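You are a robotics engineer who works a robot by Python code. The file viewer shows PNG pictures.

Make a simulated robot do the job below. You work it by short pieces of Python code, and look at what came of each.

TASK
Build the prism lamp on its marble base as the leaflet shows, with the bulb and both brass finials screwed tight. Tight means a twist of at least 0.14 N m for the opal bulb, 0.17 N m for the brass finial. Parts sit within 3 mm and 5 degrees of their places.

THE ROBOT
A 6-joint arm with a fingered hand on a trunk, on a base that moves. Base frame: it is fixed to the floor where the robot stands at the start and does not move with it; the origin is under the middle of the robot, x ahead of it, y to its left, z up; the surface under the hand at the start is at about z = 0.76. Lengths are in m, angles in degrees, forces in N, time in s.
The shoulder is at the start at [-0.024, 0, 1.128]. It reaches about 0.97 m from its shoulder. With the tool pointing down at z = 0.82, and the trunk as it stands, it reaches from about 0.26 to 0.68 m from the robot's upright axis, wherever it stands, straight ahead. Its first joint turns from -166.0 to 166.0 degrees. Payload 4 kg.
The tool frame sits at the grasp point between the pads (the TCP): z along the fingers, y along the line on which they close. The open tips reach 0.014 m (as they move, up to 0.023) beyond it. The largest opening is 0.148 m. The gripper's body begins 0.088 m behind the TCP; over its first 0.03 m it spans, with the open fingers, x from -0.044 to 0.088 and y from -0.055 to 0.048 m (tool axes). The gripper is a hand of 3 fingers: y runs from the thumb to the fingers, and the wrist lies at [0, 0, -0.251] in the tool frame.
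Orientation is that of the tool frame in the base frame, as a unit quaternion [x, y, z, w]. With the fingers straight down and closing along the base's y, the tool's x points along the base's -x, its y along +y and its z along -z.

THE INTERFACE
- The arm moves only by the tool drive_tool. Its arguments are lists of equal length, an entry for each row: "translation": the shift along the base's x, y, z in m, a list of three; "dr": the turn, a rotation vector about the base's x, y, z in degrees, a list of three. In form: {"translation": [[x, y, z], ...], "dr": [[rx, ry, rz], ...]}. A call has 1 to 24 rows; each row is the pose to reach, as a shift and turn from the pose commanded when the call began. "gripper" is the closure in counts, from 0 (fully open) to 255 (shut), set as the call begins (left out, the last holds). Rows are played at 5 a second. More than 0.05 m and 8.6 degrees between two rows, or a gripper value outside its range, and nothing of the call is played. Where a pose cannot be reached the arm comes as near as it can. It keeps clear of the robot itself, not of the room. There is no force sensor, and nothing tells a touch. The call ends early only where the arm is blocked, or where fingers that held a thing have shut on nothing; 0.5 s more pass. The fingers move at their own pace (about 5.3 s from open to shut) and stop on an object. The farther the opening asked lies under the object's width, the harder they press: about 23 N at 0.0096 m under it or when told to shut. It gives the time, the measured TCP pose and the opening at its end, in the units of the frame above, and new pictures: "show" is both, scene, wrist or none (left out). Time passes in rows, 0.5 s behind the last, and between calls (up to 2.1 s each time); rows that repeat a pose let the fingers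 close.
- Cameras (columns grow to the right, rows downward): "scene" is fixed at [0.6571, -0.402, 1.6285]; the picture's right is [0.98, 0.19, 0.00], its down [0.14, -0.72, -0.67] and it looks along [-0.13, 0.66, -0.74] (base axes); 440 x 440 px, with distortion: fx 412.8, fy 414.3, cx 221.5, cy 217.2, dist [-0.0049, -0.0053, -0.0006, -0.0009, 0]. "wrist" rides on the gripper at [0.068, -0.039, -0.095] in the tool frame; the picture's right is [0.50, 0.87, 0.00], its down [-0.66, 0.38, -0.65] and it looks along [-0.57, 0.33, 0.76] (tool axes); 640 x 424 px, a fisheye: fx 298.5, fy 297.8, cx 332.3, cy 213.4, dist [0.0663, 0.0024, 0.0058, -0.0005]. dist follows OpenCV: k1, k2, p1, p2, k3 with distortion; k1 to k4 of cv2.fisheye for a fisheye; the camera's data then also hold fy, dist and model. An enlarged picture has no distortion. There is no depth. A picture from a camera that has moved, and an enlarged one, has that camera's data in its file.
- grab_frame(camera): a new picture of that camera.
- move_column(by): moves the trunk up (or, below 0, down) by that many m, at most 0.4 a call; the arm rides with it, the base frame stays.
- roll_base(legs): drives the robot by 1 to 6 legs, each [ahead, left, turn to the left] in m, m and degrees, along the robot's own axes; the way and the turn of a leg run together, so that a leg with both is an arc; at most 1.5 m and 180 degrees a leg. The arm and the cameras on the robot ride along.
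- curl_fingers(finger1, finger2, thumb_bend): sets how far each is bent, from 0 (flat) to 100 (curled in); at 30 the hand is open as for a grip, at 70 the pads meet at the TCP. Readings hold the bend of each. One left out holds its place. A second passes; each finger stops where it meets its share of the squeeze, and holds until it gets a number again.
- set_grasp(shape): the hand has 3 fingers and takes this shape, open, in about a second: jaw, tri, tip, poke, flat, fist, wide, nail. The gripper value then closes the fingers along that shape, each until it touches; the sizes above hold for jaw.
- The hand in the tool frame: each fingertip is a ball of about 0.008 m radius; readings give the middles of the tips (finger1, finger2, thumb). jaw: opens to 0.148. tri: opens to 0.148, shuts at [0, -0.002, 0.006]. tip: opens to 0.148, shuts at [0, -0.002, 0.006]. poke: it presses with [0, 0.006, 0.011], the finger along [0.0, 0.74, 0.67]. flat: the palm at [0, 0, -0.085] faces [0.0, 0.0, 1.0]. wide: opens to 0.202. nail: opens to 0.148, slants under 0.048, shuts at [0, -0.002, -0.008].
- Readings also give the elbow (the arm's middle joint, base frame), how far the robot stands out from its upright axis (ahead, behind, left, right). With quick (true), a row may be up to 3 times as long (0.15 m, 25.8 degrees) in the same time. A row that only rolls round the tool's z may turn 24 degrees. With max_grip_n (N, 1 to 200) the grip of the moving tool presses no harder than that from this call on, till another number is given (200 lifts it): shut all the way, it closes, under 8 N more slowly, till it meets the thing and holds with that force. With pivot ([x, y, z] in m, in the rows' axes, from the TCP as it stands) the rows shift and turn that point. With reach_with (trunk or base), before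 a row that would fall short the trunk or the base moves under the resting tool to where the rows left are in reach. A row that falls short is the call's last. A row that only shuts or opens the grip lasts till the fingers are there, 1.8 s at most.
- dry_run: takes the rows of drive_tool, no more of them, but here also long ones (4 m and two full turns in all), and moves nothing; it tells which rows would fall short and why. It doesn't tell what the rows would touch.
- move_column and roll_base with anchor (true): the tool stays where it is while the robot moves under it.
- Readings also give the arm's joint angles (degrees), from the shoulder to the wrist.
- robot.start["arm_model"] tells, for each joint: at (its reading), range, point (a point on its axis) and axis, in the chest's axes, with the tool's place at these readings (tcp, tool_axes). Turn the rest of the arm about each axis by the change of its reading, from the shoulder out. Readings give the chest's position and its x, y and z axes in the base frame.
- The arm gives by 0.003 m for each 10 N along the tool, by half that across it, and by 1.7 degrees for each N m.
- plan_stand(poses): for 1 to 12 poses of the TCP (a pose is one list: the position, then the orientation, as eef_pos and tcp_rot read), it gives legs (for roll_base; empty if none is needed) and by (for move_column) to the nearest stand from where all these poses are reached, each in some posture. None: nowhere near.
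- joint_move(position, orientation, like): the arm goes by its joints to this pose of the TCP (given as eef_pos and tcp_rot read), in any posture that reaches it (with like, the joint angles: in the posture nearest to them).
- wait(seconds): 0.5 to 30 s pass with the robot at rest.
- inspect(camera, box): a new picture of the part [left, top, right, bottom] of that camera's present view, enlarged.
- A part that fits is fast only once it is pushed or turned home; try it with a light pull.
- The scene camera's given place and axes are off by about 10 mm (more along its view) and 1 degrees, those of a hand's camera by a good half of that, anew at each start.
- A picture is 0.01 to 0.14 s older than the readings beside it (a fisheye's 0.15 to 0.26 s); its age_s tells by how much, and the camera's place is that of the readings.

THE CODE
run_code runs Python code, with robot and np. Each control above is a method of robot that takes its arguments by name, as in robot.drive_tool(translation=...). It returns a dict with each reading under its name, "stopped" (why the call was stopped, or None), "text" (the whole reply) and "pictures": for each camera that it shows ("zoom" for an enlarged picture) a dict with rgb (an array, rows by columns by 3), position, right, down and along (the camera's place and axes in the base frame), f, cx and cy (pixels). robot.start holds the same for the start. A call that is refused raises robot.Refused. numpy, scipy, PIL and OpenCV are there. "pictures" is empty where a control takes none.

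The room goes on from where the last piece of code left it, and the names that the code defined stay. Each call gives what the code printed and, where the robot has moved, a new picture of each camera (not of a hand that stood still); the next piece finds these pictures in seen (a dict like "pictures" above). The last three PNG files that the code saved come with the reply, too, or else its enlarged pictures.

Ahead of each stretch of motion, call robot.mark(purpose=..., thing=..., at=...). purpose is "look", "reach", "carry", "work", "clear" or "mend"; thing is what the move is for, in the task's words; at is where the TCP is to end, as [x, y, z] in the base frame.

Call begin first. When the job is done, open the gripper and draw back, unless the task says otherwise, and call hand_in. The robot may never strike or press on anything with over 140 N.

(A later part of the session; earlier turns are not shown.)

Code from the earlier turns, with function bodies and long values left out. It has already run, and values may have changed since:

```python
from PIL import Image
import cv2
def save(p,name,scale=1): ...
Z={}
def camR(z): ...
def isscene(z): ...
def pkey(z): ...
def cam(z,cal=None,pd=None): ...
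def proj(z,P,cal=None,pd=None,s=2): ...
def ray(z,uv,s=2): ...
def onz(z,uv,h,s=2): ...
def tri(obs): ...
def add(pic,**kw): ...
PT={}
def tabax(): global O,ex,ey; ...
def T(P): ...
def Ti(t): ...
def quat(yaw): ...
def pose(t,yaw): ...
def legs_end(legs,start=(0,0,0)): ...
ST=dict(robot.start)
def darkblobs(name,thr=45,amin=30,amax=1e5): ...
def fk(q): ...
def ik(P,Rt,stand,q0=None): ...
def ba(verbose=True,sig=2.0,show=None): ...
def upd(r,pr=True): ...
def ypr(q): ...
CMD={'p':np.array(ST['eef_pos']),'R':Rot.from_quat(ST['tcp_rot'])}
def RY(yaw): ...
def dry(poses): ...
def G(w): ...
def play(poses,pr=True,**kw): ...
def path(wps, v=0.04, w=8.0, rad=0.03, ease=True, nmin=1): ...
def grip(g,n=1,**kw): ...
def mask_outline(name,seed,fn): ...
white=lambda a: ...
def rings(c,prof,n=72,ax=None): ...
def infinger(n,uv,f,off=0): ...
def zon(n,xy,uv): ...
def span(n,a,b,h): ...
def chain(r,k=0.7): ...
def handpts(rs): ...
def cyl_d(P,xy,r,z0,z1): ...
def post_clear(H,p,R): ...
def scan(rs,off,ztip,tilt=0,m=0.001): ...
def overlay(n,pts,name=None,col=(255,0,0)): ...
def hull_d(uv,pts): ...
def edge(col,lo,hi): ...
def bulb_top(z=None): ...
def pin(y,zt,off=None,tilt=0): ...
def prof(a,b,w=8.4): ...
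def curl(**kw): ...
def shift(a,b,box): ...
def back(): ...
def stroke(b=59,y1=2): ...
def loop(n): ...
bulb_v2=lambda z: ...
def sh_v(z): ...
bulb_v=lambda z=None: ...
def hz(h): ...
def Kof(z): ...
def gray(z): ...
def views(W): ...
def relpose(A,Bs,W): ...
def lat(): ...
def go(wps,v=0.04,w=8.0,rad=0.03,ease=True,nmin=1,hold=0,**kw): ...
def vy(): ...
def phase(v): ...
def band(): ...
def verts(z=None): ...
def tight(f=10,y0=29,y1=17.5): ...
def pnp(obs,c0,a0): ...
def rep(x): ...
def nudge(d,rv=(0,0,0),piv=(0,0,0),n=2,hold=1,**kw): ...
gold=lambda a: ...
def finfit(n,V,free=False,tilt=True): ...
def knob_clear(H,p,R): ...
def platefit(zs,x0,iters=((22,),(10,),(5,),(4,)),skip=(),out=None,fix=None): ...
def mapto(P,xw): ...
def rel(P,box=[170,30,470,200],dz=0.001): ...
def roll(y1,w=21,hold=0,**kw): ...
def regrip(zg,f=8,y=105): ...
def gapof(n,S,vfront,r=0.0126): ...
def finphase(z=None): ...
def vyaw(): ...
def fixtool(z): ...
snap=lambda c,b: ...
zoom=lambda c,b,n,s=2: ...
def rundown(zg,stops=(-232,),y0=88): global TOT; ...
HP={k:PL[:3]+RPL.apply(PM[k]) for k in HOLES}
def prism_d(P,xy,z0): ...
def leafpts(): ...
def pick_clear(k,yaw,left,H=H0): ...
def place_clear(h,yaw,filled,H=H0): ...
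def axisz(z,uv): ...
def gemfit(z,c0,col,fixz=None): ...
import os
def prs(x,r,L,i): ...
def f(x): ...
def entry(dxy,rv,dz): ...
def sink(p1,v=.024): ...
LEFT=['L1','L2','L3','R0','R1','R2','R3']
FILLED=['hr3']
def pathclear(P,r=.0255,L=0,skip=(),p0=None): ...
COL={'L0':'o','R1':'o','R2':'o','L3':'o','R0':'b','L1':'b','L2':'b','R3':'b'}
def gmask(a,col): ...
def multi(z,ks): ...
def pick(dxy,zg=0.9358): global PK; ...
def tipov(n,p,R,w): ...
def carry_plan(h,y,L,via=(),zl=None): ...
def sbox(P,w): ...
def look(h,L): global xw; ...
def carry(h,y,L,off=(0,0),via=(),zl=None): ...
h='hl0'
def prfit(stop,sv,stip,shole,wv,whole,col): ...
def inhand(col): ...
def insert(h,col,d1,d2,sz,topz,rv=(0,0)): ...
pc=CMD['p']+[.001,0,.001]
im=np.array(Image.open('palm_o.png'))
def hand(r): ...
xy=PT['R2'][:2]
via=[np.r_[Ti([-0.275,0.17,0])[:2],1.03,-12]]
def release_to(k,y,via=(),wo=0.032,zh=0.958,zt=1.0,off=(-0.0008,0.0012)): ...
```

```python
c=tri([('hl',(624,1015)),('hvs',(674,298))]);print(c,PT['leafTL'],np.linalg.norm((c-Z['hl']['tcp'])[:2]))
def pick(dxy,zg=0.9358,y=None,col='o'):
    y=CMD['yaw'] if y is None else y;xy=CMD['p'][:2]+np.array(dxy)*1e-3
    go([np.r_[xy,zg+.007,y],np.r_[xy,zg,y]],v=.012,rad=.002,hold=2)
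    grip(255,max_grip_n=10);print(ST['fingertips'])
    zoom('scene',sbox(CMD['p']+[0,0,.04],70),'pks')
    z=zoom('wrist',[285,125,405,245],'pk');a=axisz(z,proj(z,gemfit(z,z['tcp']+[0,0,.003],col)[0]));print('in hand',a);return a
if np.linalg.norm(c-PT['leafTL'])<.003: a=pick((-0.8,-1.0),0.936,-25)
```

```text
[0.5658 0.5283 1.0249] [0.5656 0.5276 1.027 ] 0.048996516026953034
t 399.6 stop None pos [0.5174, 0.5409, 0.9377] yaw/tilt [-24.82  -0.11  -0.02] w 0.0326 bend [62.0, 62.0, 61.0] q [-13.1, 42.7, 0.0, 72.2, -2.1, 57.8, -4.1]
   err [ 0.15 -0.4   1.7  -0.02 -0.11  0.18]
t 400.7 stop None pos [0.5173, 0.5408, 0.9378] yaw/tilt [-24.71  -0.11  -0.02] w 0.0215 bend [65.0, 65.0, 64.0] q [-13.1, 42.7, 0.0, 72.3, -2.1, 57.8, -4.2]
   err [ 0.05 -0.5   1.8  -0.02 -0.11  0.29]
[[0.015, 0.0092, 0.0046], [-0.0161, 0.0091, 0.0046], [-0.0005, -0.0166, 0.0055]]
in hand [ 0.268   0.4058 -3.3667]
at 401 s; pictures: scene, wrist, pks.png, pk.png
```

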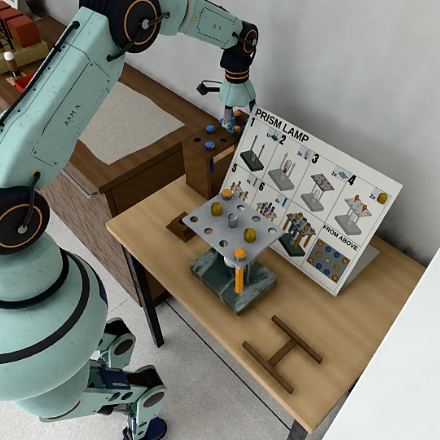

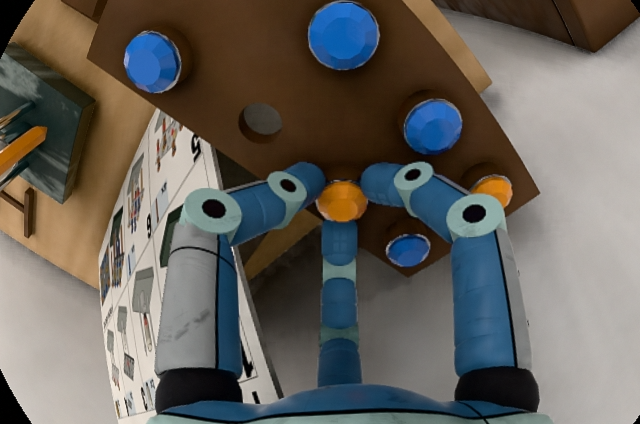

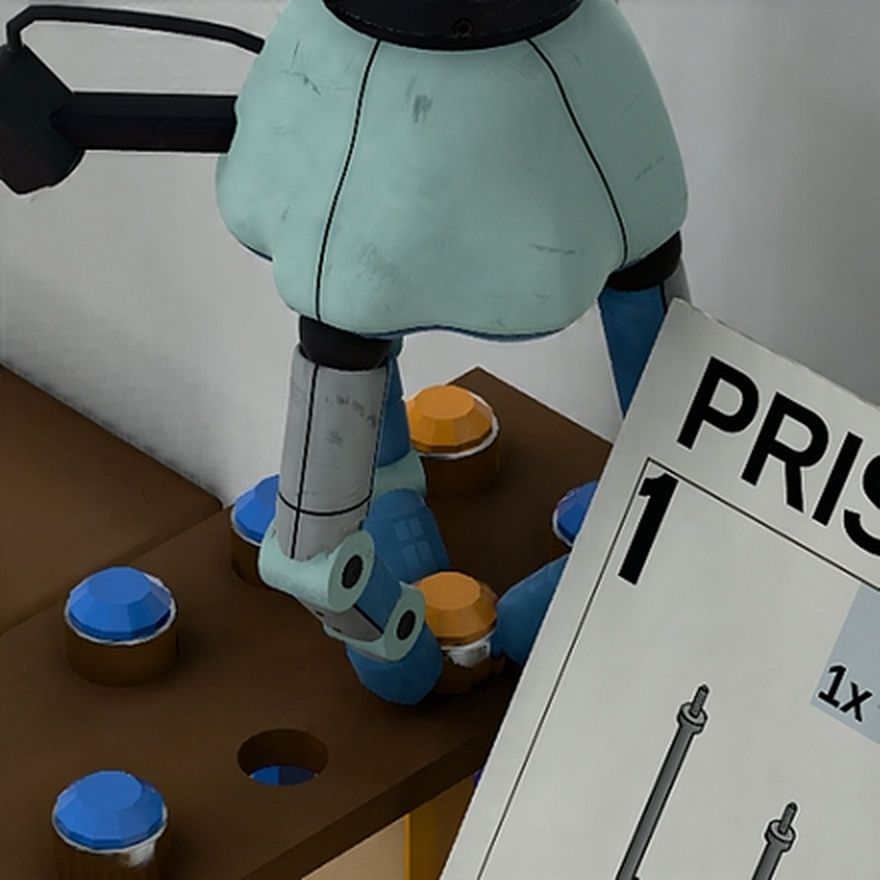

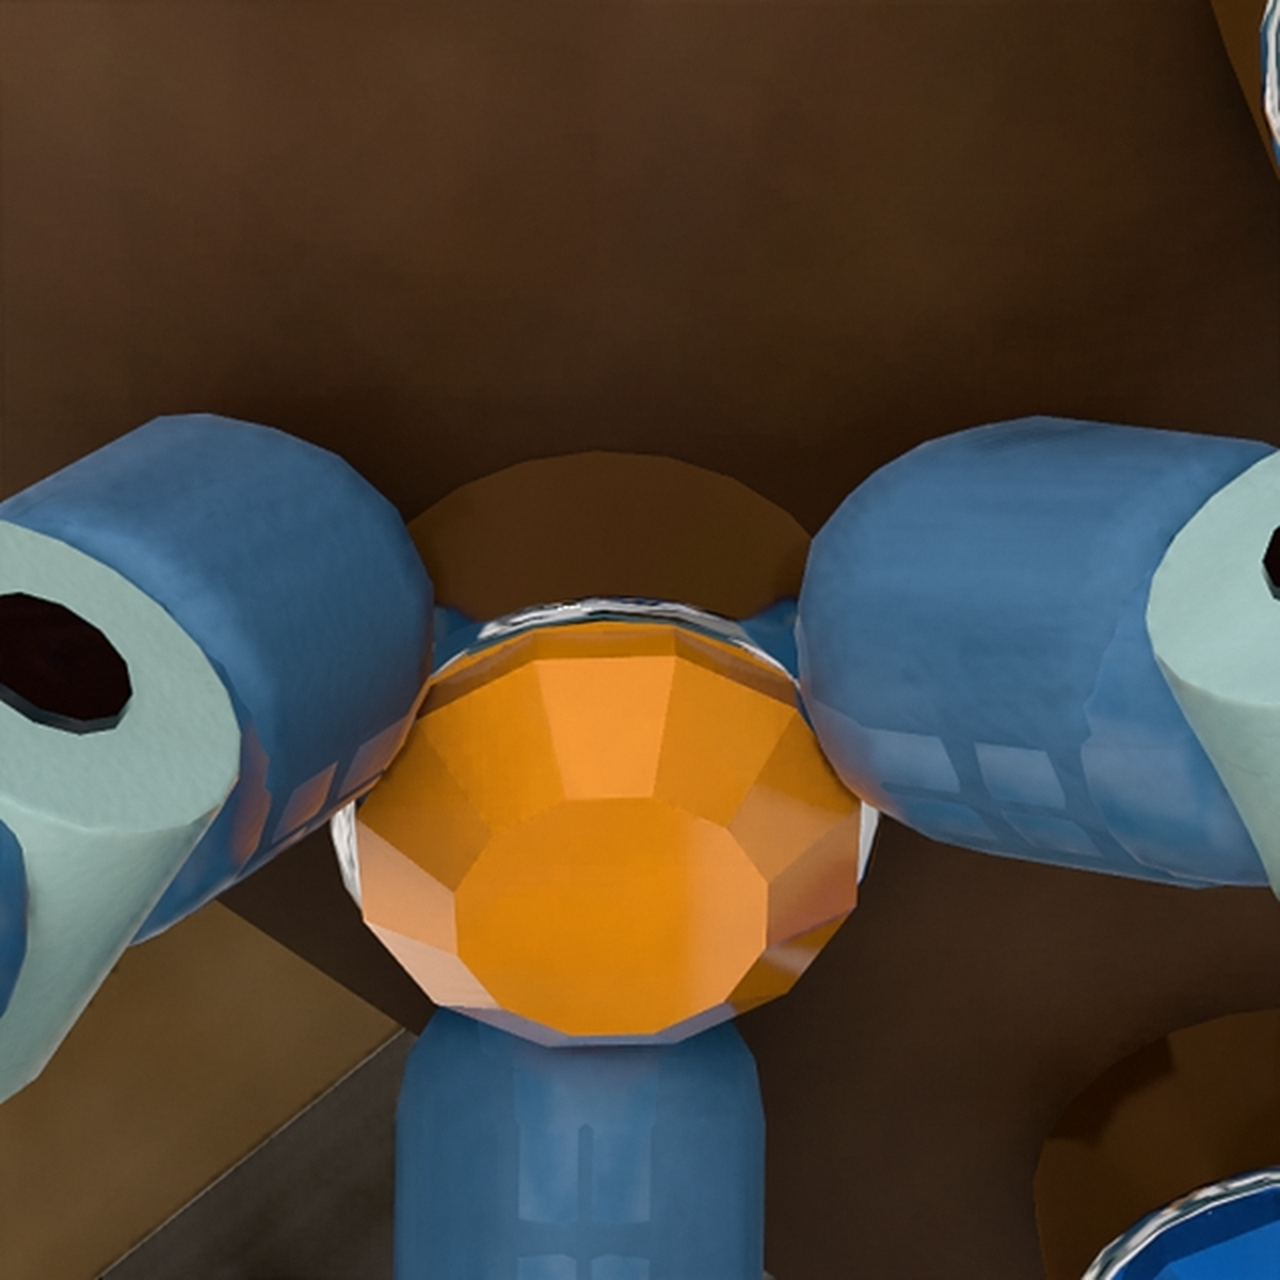

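```python
def carry(h,y,L,off=(0,0),via=(),zl=None,pre=(),yl=None,minc=2.0):
    wps=carry_plan(h,y,L,via,zl)
    if yl is not None: wps[0][3]=yl
    wps=[*pre,*wps]
    for w in wps[-2:]: w[:2]-=RY(y).apply(np.r_[off[:2],0])[:2]*1e-3
    P=path(wps,v=.036,rad=.03);c=pathclear(P,r=.0185,L=L);print(len(P),c);assert all(v[0]>minc for v in c.values())
    t=dry([(p[:3],RY(p[3])) for p in P[:24]]);assert t.startswith('every row'),t
    robot.mark(purpose='carry',thing=('orange' if L>.12 else 'blue')+' prism',at=[*wps[-1][:2],0.974])
    go(wps,v=.036,rad=.03,hold=2);look(h,L)
h='hl3';LEFT.remove('R2')
carry(h,-15,.1505,off=a,pre=[np.r_[CMD['p'][:2],0.97,-15]],yl=-15,zl=1.13,via=[np.r_[Ti([-0.215,0.20,0])[:2],1.145,-15]])
```

```text
19 {'leaf': (6.7, 3, [0.517, 0.541, 0.936, -25.0]), 'L2': (4.6, 0, [0.517, 0.541, 0.936, -25.0]), 'R3': (16.9, 1, [0.517, 0.541, 0.936, -25.0])}
t 405.0 stop None pos [0.6469, 0.1698, 1.1187] yaw/tilt [-15.06  -0.14   0.21] w 0.0215 bend [65.0, 65.0, 65.0] q [28.3, 10.1, 0.0, 97.2, 3.9, 66.0, -57.8]
   err [-0.95 -0.76  1.18  0.21 -0.14 -0.06]
platefit n 129 med 0.2 [  0.5661   0.1749   0.9567 -36.7588  -0.0758  -0.1086]
at 405 s; pictures: scene, wrist, lw.png, ls.png
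```

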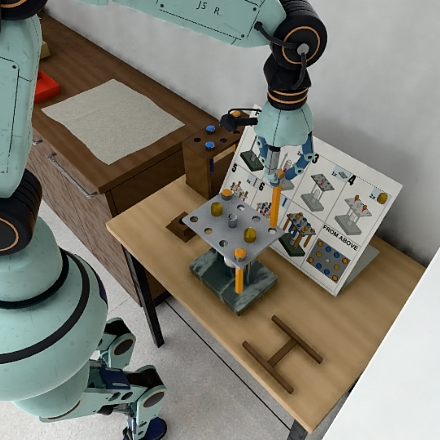

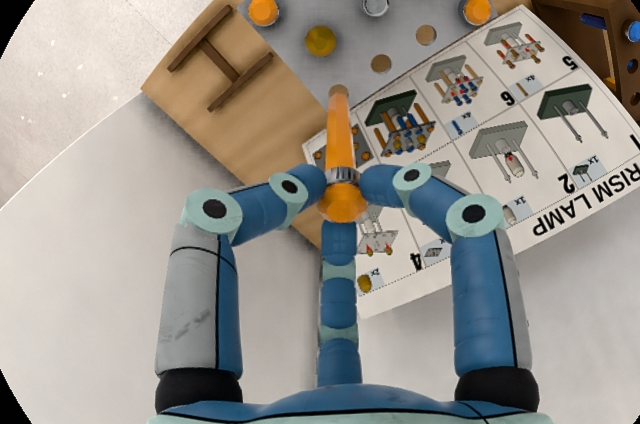

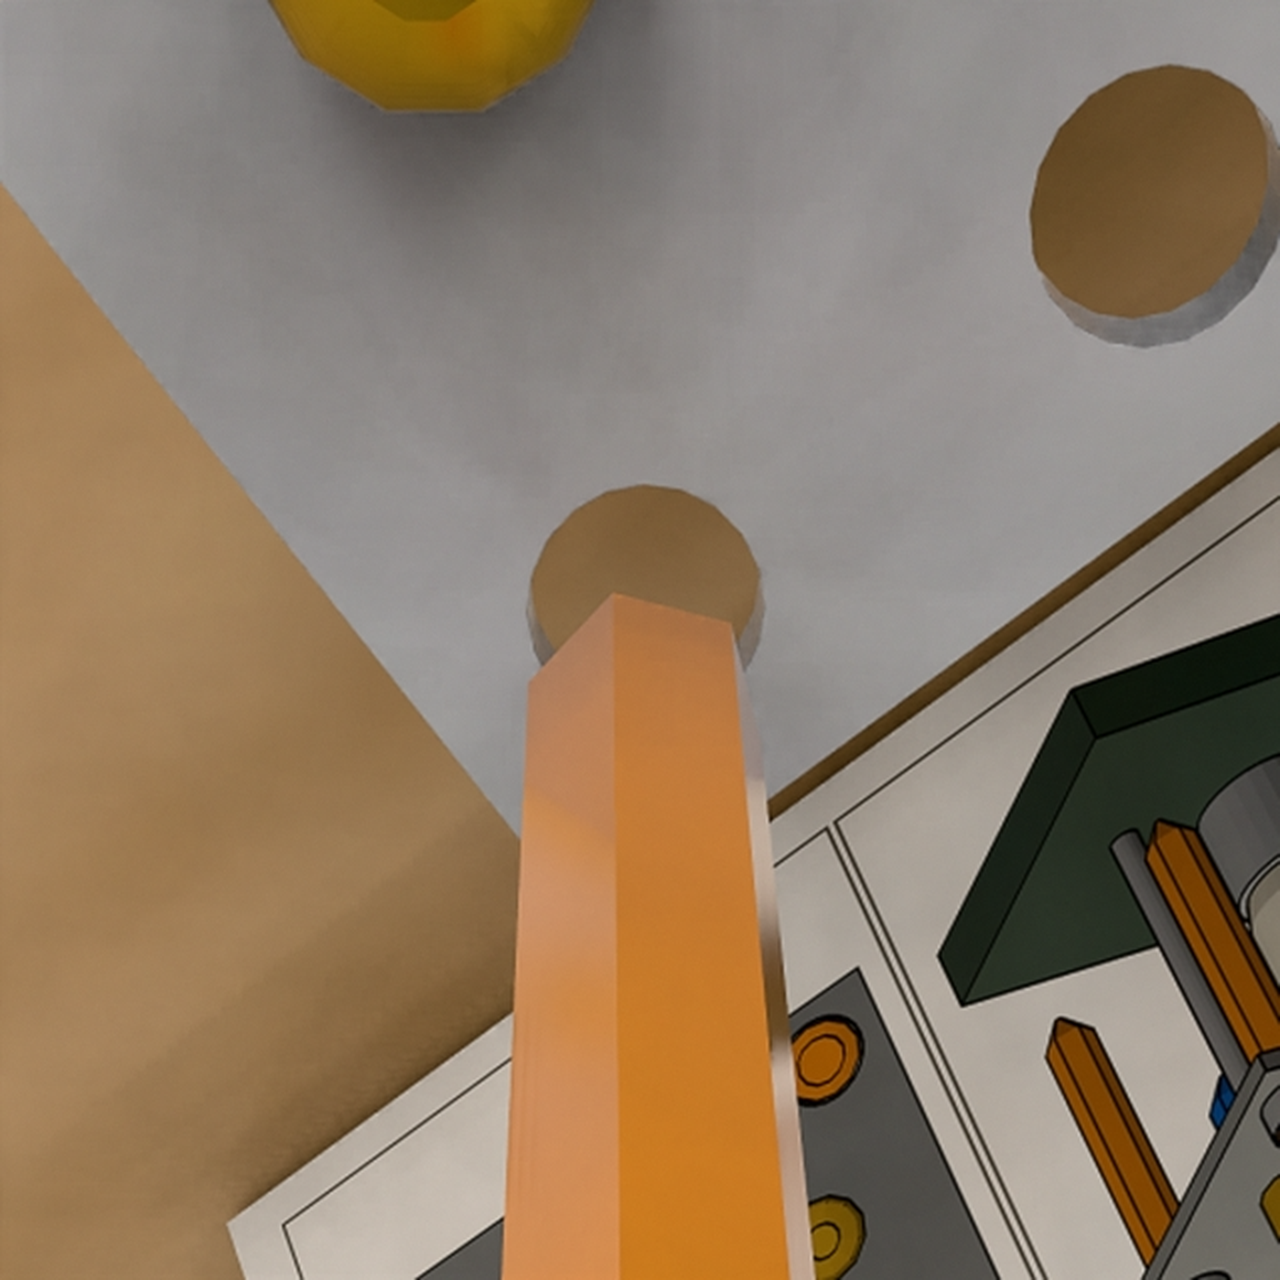

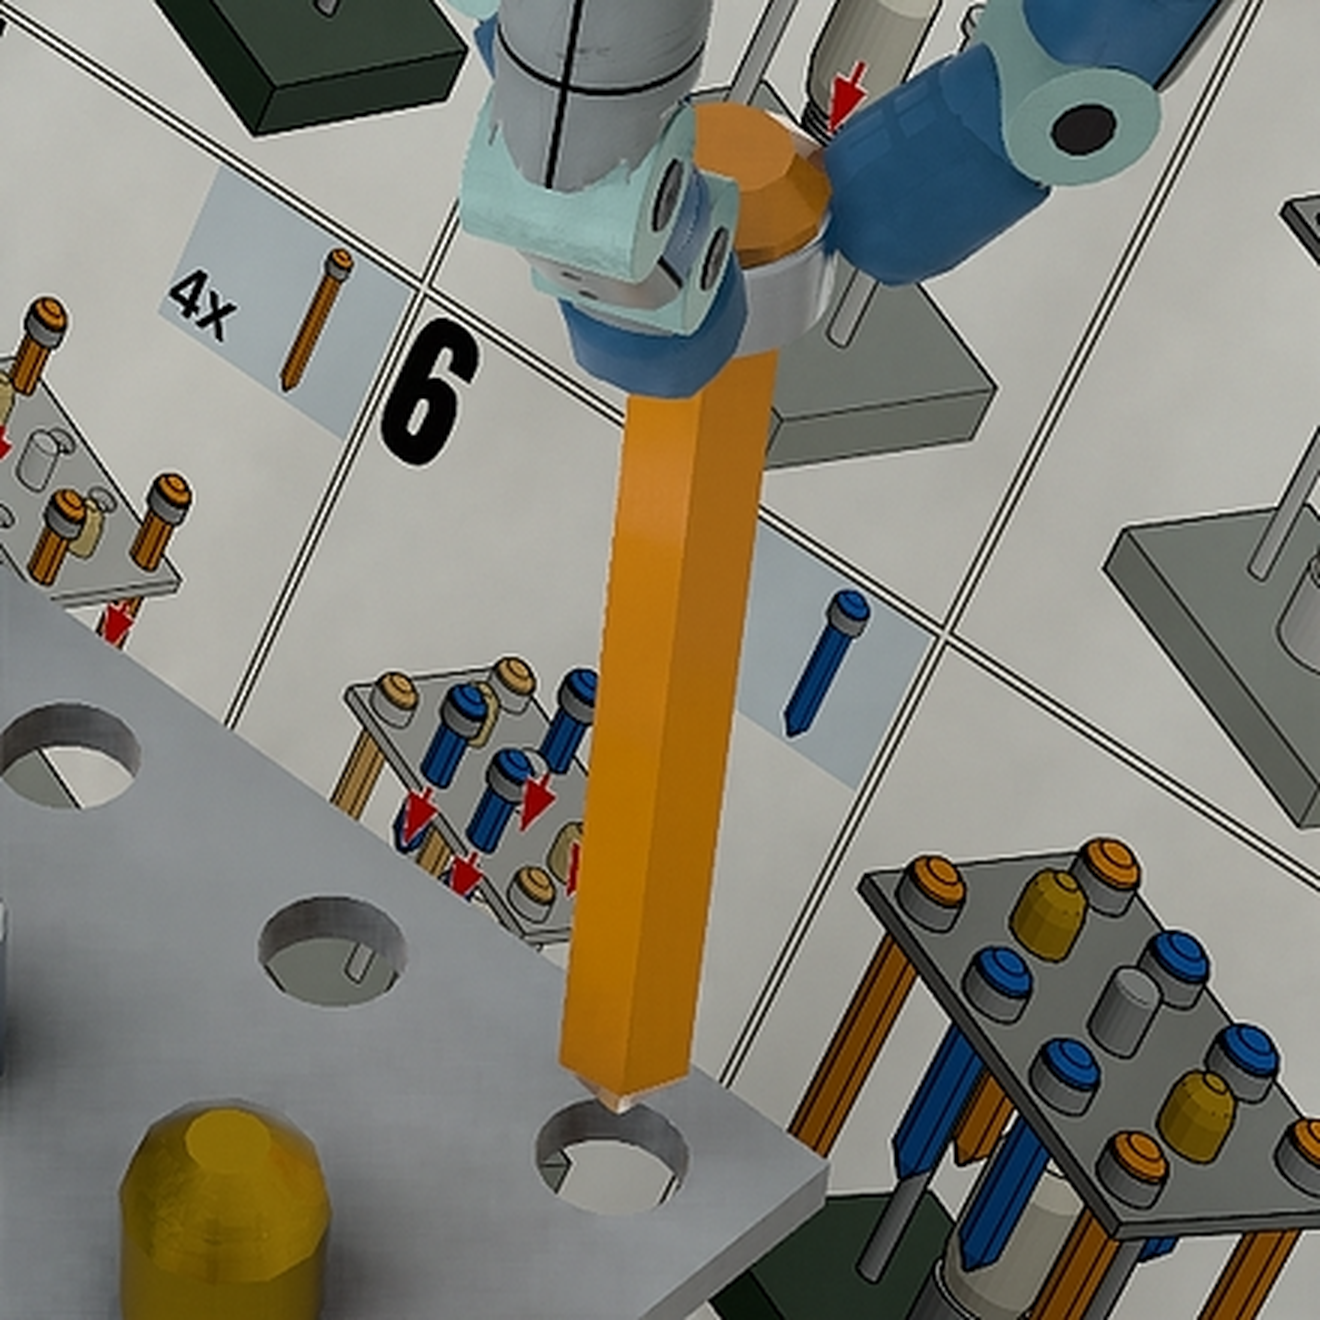

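```python
def put(col,top,sh,a):
    assert np.linalg.norm(sh[:2])<4.5 and np.linalg.norm(top[:2])<3.5
    t=np.degrees((sh-top)[:2]/(top[2]-sh[2]))
    if np.linalg.norm(t)>0.9: ok=insert(h,col,-top[:2],-top[:2],sh[2],-a[2]-0.5,rv=(-t[1],t[0]))
    else: ok=insert(h,col,-sh[:2],-top[:2]*.7,sh[2],-a[2]-0.5)
    if ok: zoom('wrist',[285,125,405,245],'sa');zoom('scene',sbox(HP[h],60),'ss')
top,sh=prfit((729,146),[(560,1063),(622,1098),(688,1076)],(620,1114),(612,1156),[(529,685),(614,593),(732,623)],(646,484),'o')
put('o',top,sh,a)
```

```text
ds [1.5442 1.7966] dw [0.9778 2.0568] res [ 0.4 -0.5  0.8  0.9  1.4  0.8  3.2  1.1  0.6 -1.1 -1.  -3.5 -0.3 -2.   0.3 -0.6  1.  -5.1]
top [ -0.428   -0.1632 162.6138] shoulder [ 0.3281 -0.2436 21.2158] cmd [ -1.2462  -1.6614 158.5   ]
t 406.4 stop None pos [0.6487, 0.1695, 1.0879] yaw/tilt [-15.17  -0.13   0.1 ] w 0.0213 bend [65.0, 65.0, 65.0] q [28.1, 11.7, 0.0, 100.2, 4.1, 61.4, -57.9]
   err [ 1.17 -1.31  0.6   0.1  -0.13 -0.17]
in hand [ 0.2528  0.383  -4.2478] [ 0.3303  0.4987 -4.4673]
t 408.3 stop None pos [0.6491, 0.1704, 0.9741] yaw/tilt [-15.17  -0.14   0.21] w 0.0214 bend [65.0, 65.0, 65.0] q [27.1, 20.4, 0.0, 108.0, 4.9, 44.8, -58.5]
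   err [ 0.95 -0.28 -0.05  0.21 -0.14 -0.17]
at 408 s; pictures: scene, wrist, sa.png, ss.png
```

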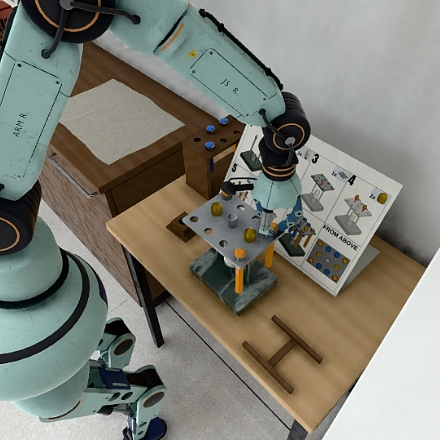

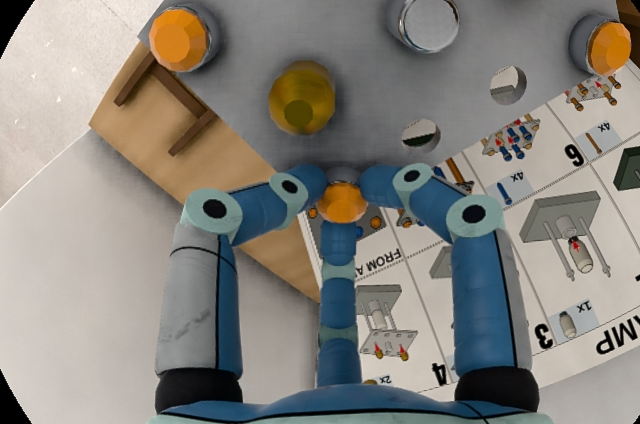

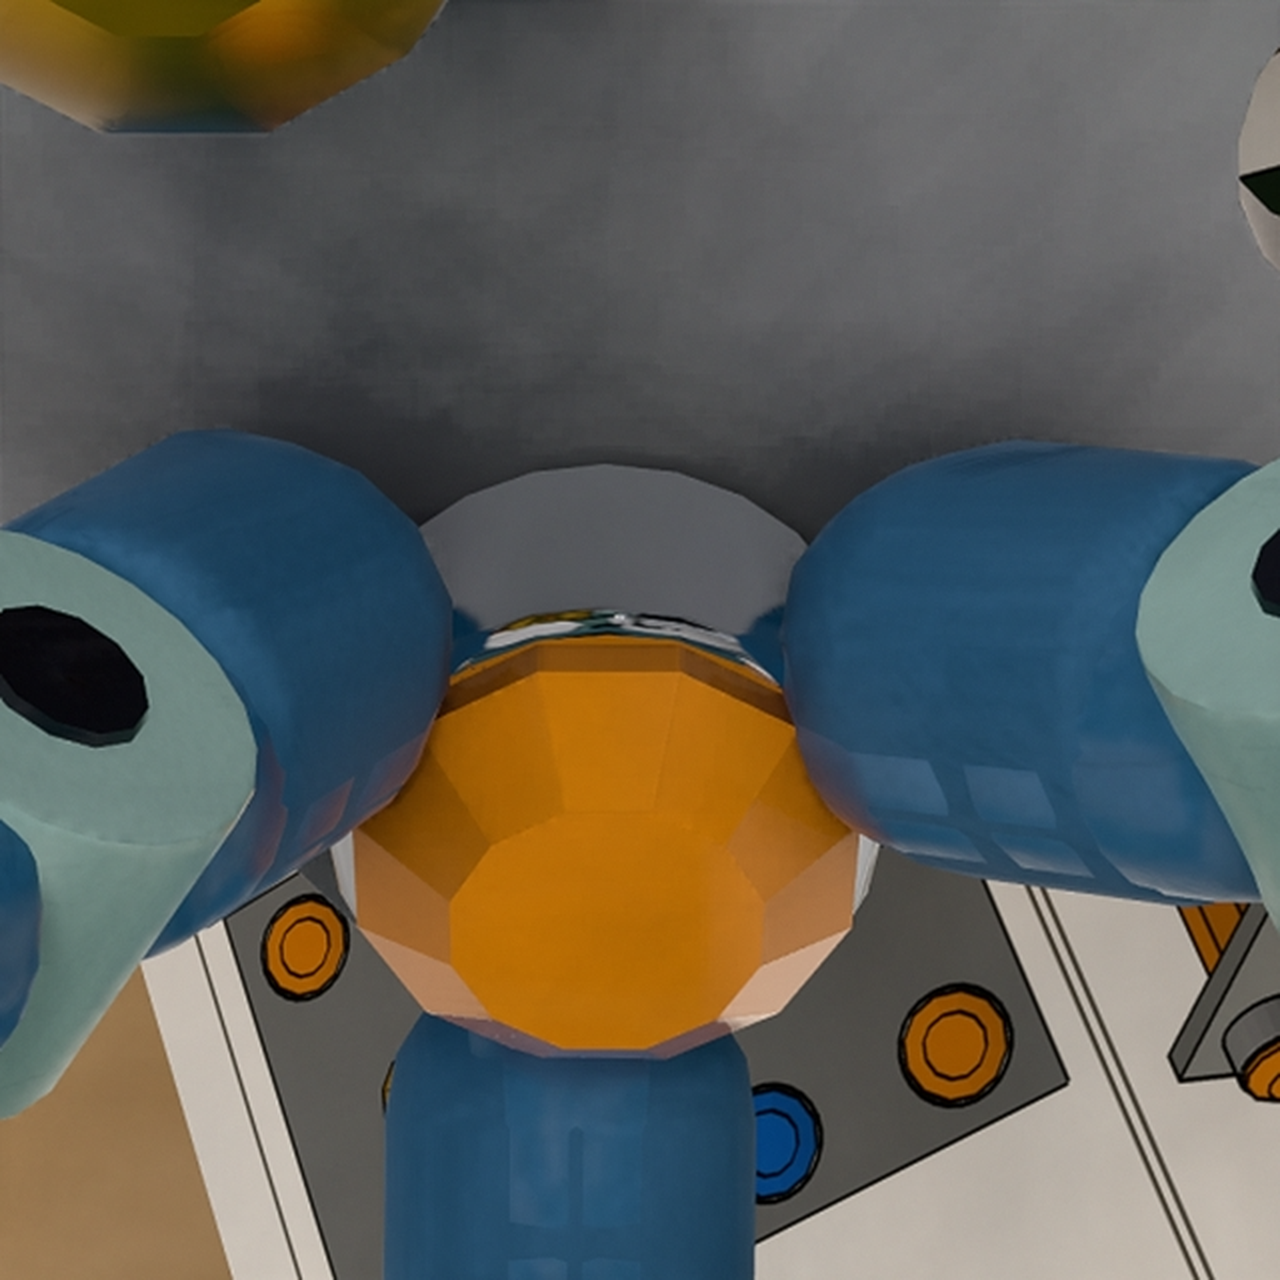

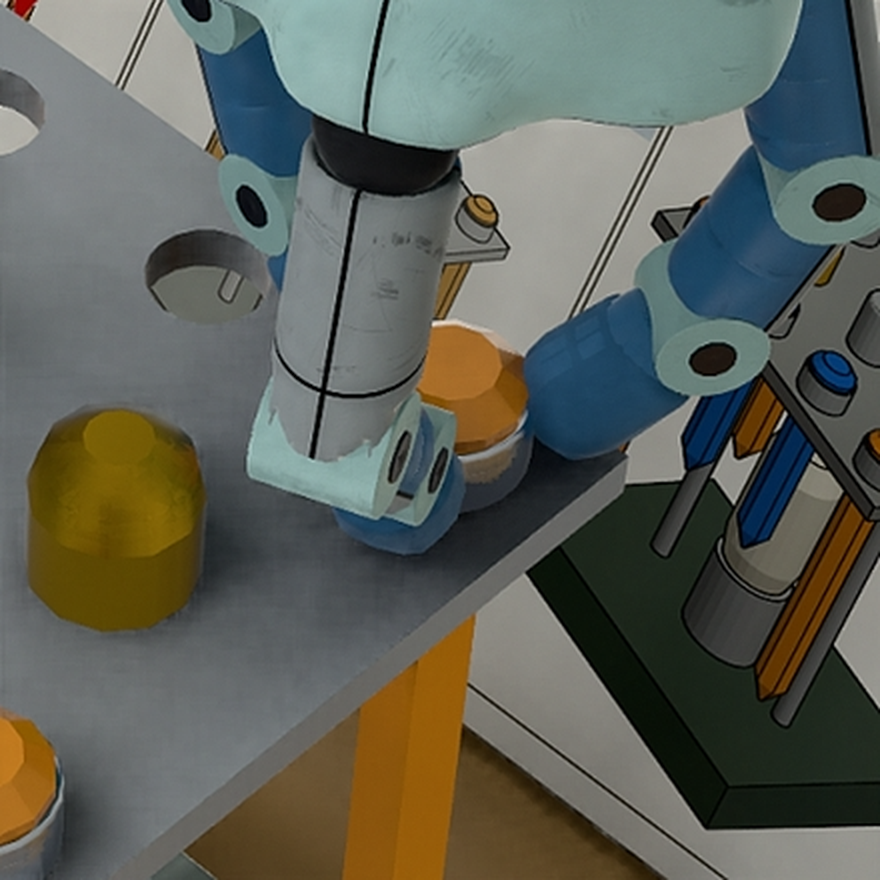

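```python
FILLED.append('hl3')
print('table back',T(onz('hw',(853,172),0.76)),T(onz('hw',(783,378),0.76)),'rack back',T(onz('hw',(1243,447),0.9185)),T(onz('hw',(860,1028),0.9185)))
print('table back',T(onz('hl',(852,52),0.76)),T(onz('hl',(512,256),0.76)))
print('counter back',T(onz('hvs',(2,368),0.80)),T(onz('hvs',(220,500),0.80)))
z2=zoom('scene',sbox(CMD['p']+[0,0,.2],120),'wr',2);W=CMD['p']+[0,0,.251]
overlay('wr',np.r_[rings(W,[(.05,0)],90),[W]]);os.remove('wr.png')
z3=zoom('scene',[290,150,440,330],'wall',2)
for y in (-25,-20,-15,-10,-5):
    X=RY(y).apply(hand(.024)[:,:3])+np.r_[PT['L3'][:2],.936];print(y,(np.array([T(p)[1] for p in X])+hand(.024)[:,3]).max(),pathclear(np.array([np.r_[PT['L3'][:2],0.936,y]]),r=.024,skip=('L3',),p0=np.r_[PT['L3'][:2],1.0,y]))
```

```text
table back [-0.3708  0.3682  0.76  ] [-0.3319  0.3693  0.76  ] rack back [-0.3314  0.3524  0.9185] [-0.233   0.3517  0.9185]
table back [-0.1509  0.3679  0.76  ] [-0.0159  0.3675  0.76  ]
counter back [-0.5517  0.3892  0.8   ] [-0.4638  0.3897  0.8   ]
-25 0.3642934340192724 {'L2': (2.9, 2, [0.507, 0.613, 0.936, -25.0]), 'R3': (15.6, 1, [0.507, 0.613, 0.936, -25.0])}
-20 0.3651083136657803 {'L2': (4.1, 2, [0.507, 0.613, 0.936, -20.0]), 'R3': (18.3, 1, [0.507, 0.613, 0.936, -20.0])}
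-15 0.3681092345365403 {'L2': (5.7, 2, [0.507, 0.613, 0.936, -15.0])}
-10 0.37079690692798434 {'L2': (7.5, 2, [0.507, 0.613, 0.936, -10.0])}
-5 0.3731508760303525 {'L2': (9.6, 2, [0.507, 0.613, 0.936, -5.0])}
at 408 s; pictures: wr_o.png, wall.png
```

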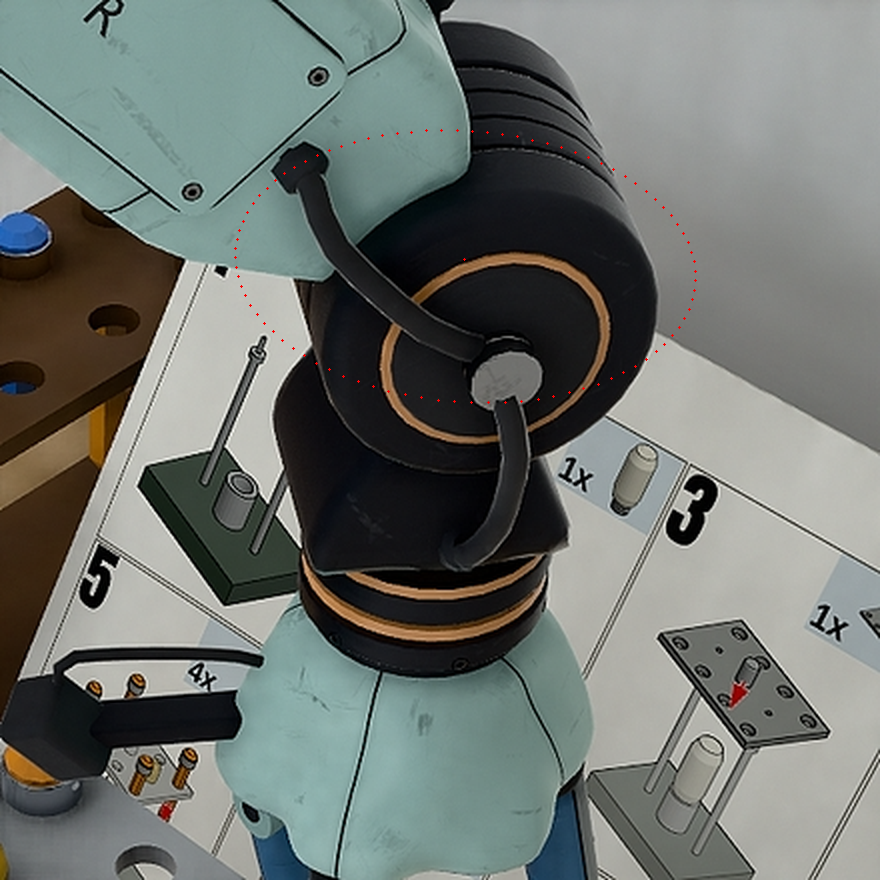

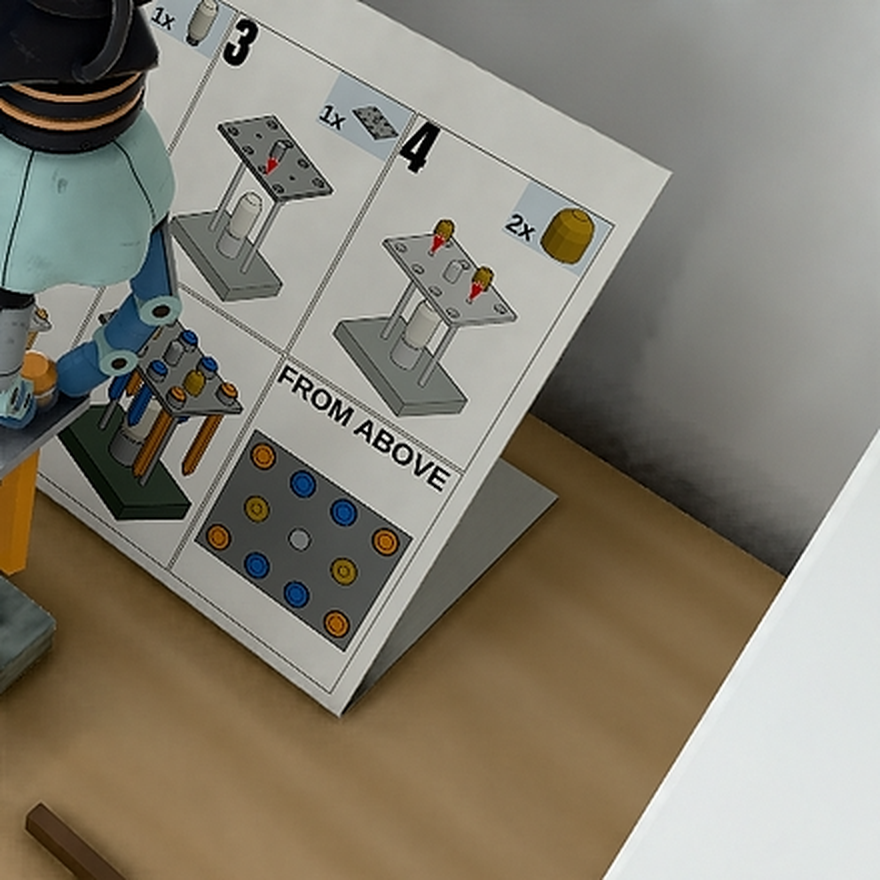

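```python
via=[np.r_[Ti([-0.29,0.20,0])[:2],1.04,-16]];xy=PT['L3'][:2]
c=pathclear(path([np.r_[CMD['p'][:2],1.04,CMD['yaw']],*via,np.r_[xy,1.0,-16],np.r_[xy,.958,-16]],v=.045),r=.024);print(c)
assert c.get('leaf',(99,))[0]>12
d=release_to('L3',-16,via=via,off=(-0.0015,0.0003))
```

```text
{'hl3': (2.2, 1, [0.648, 0.171, 0.974, -15.0]), 'fin': (13.9, 2, [0.648, 0.171, 0.974, -15.0]), 'L3': (13.1, 0, [0.507, 0.613, 0.958, -16.0]), 'L2': (16.4, 2, [0.507, 0.613, 0.958, -16.0])}
{'hl3': (2.2, 1, [0.648, 0.171, 0.974, -15.0]), 'fin': (13.9, 2, [0.648, 0.171, 0.974, -15.0]), 'L3': (12.0, 1, [0.506, 0.613, 0.958, -16.0]), 'L2': (15.7, 2, [0.506, 0.613, 0.958, -16.0])}
t 413.1 stop None pos [0.5071, 0.6113, 0.9606] yaw/tilt [-16.1    0.23   0.03] w 0.0332 bend [62.0, 62.0, 61.0] q [-16.9, 52.0, 0.0, 49.9, -2.1, 70.9, -9.6]
   err [ 1.47 -1.61  2.6   0.03  0.23 -0.1 ]
gem-tcp [ -1.5832   1.671  -17.5389] 0.44 prior [  1.5     -0.3    -19.1864]
at 413 s; pictures: scene, wrist, hvs_o.png, hv.png
```

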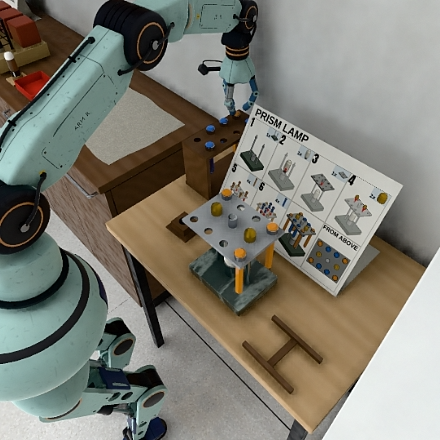

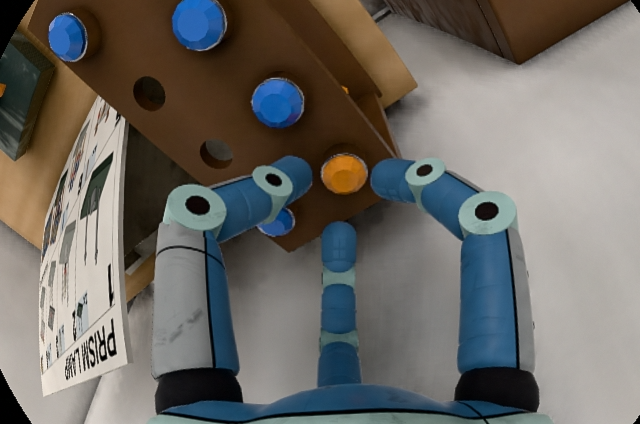

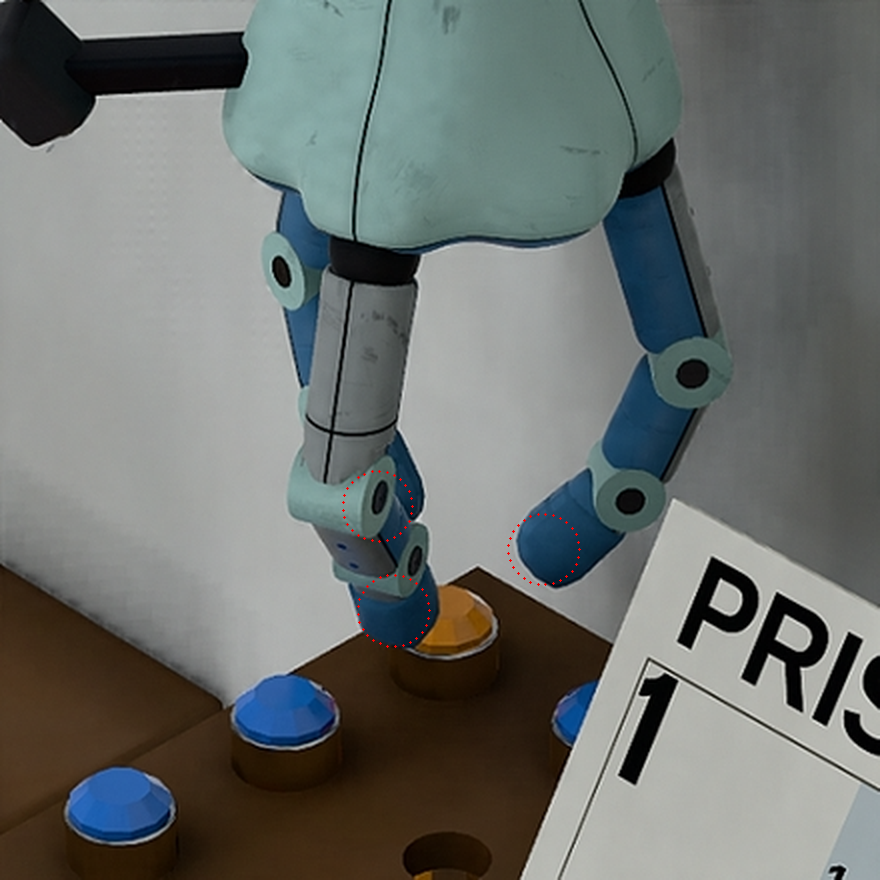

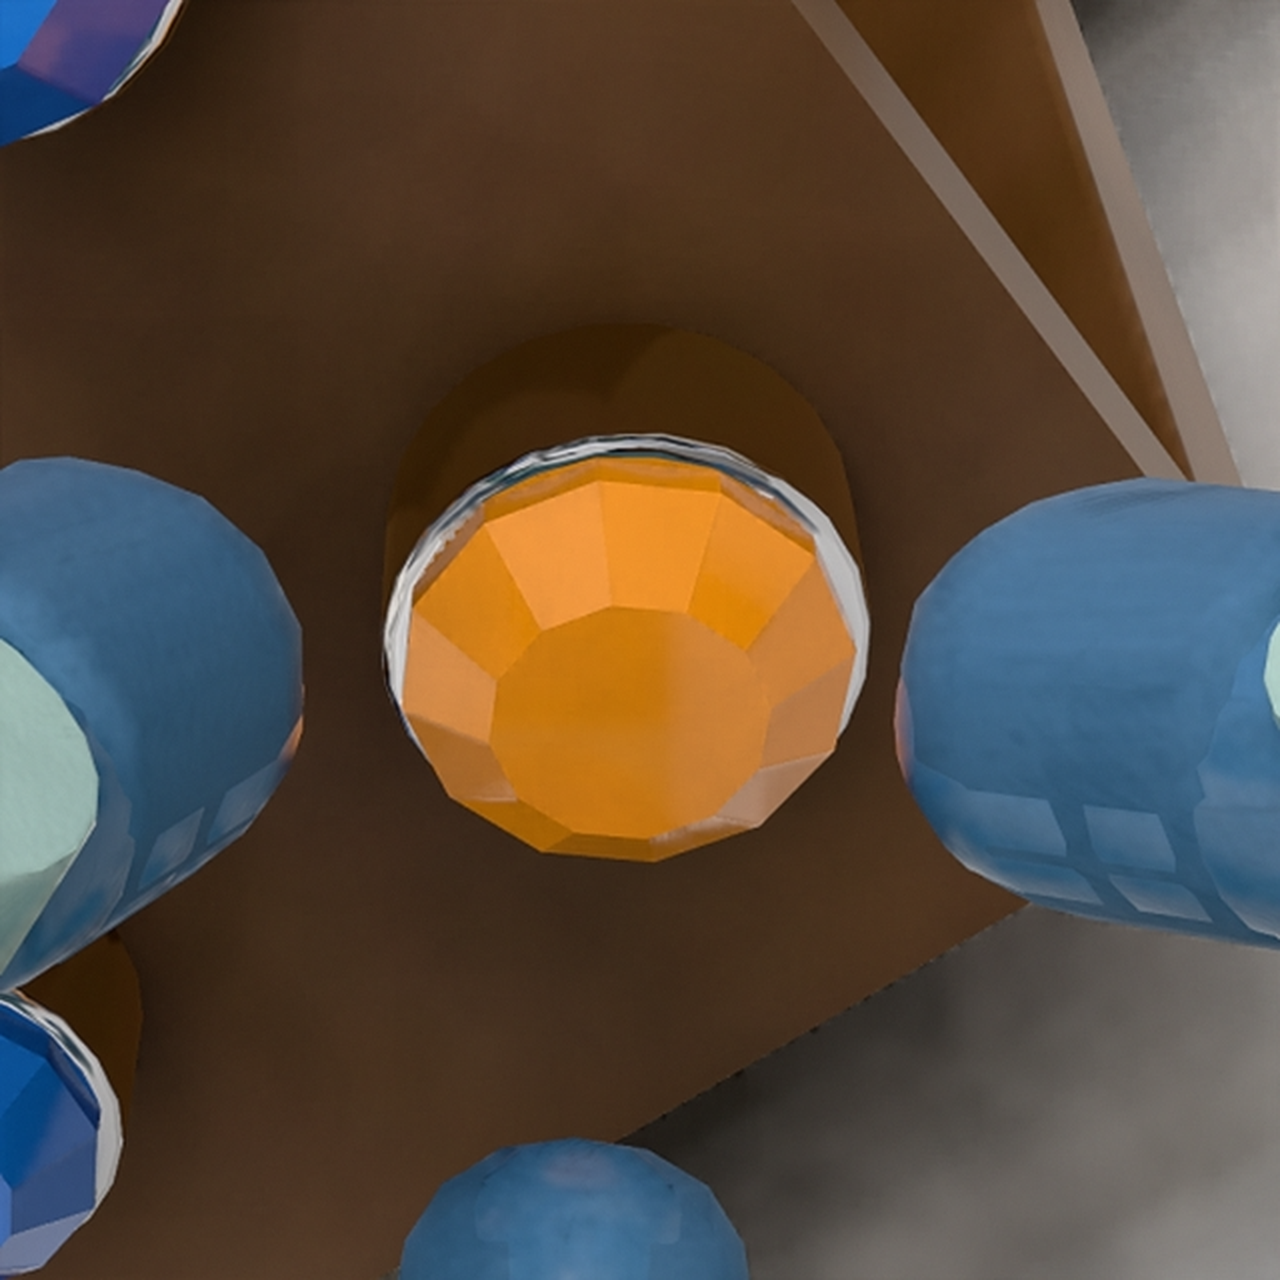

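```python
a=pick((-0.8,1.6),0.936)
assert -5.8<a[2]<-1.8 and np.linalg.norm(a[:2])<2 and 0.017<ST['width']<0.024
h='hr0';LEFT.remove('L3')
carry(h,-42,.1505,off=a,zl=1.115,via=[np.r_[Ti([-0.27,0.235,0])[:2],1.135,-20]])
```

```text
t 414.5 stop None pos [0.5062, 0.6136, 0.938] yaw/tilt [-16.1    0.21   0.15] w 0.0332 bend [62.0, 62.0, 61.0] q [-16.9, 53.8, 0.0, 50.2, -2.1, 68.8, -9.4]
   err [ 1.37 -0.91  2.    0.15  0.21 -0.1 ]
t 416.0 stop None pos [0.5062, 0.6136, 0.9378] yaw/tilt [-16.1    0.21   0.15] w 0.0219 bend [65.0, 65.0, 64.0] q [-17.0, 53.8, 0.0, 50.2, -2.1, 68.8, -9.4]
   err [ 1.37 -0.91  1.8   0.15  0.21 -0.1 ]
[[0.0144, 0.0092, 0.0055], [-0.0146, 0.0076, 0.005], [0.0, -0.0185, 0.0044]]
in hand [-0.0794 -0.1223 -2.9427]
20 {'L2': (8.0, 2, [0.505, 0.615, 0.936, -16.0])}
t 420.5 stop None pos [0.4794, 0.1743, 1.1162] yaw/tilt [-42.09  -0.07  -0.15] w 0.0216 bend [65.0, 65.0, 64.0] q [16.7, -12.1, 0.0, 124.3, 2.3, 60.5, -18.8]
   err [-0.02 -2.04 -1.05 -0.15 -0.07 -0.09]
platefit n 59 med 0.18 [  0.5669   0.1731   0.956  -36.8741  -0.0643  -0.0666]
at 420 s; pictures: scene, wrist, pk.png, lw.png, ls.png
```

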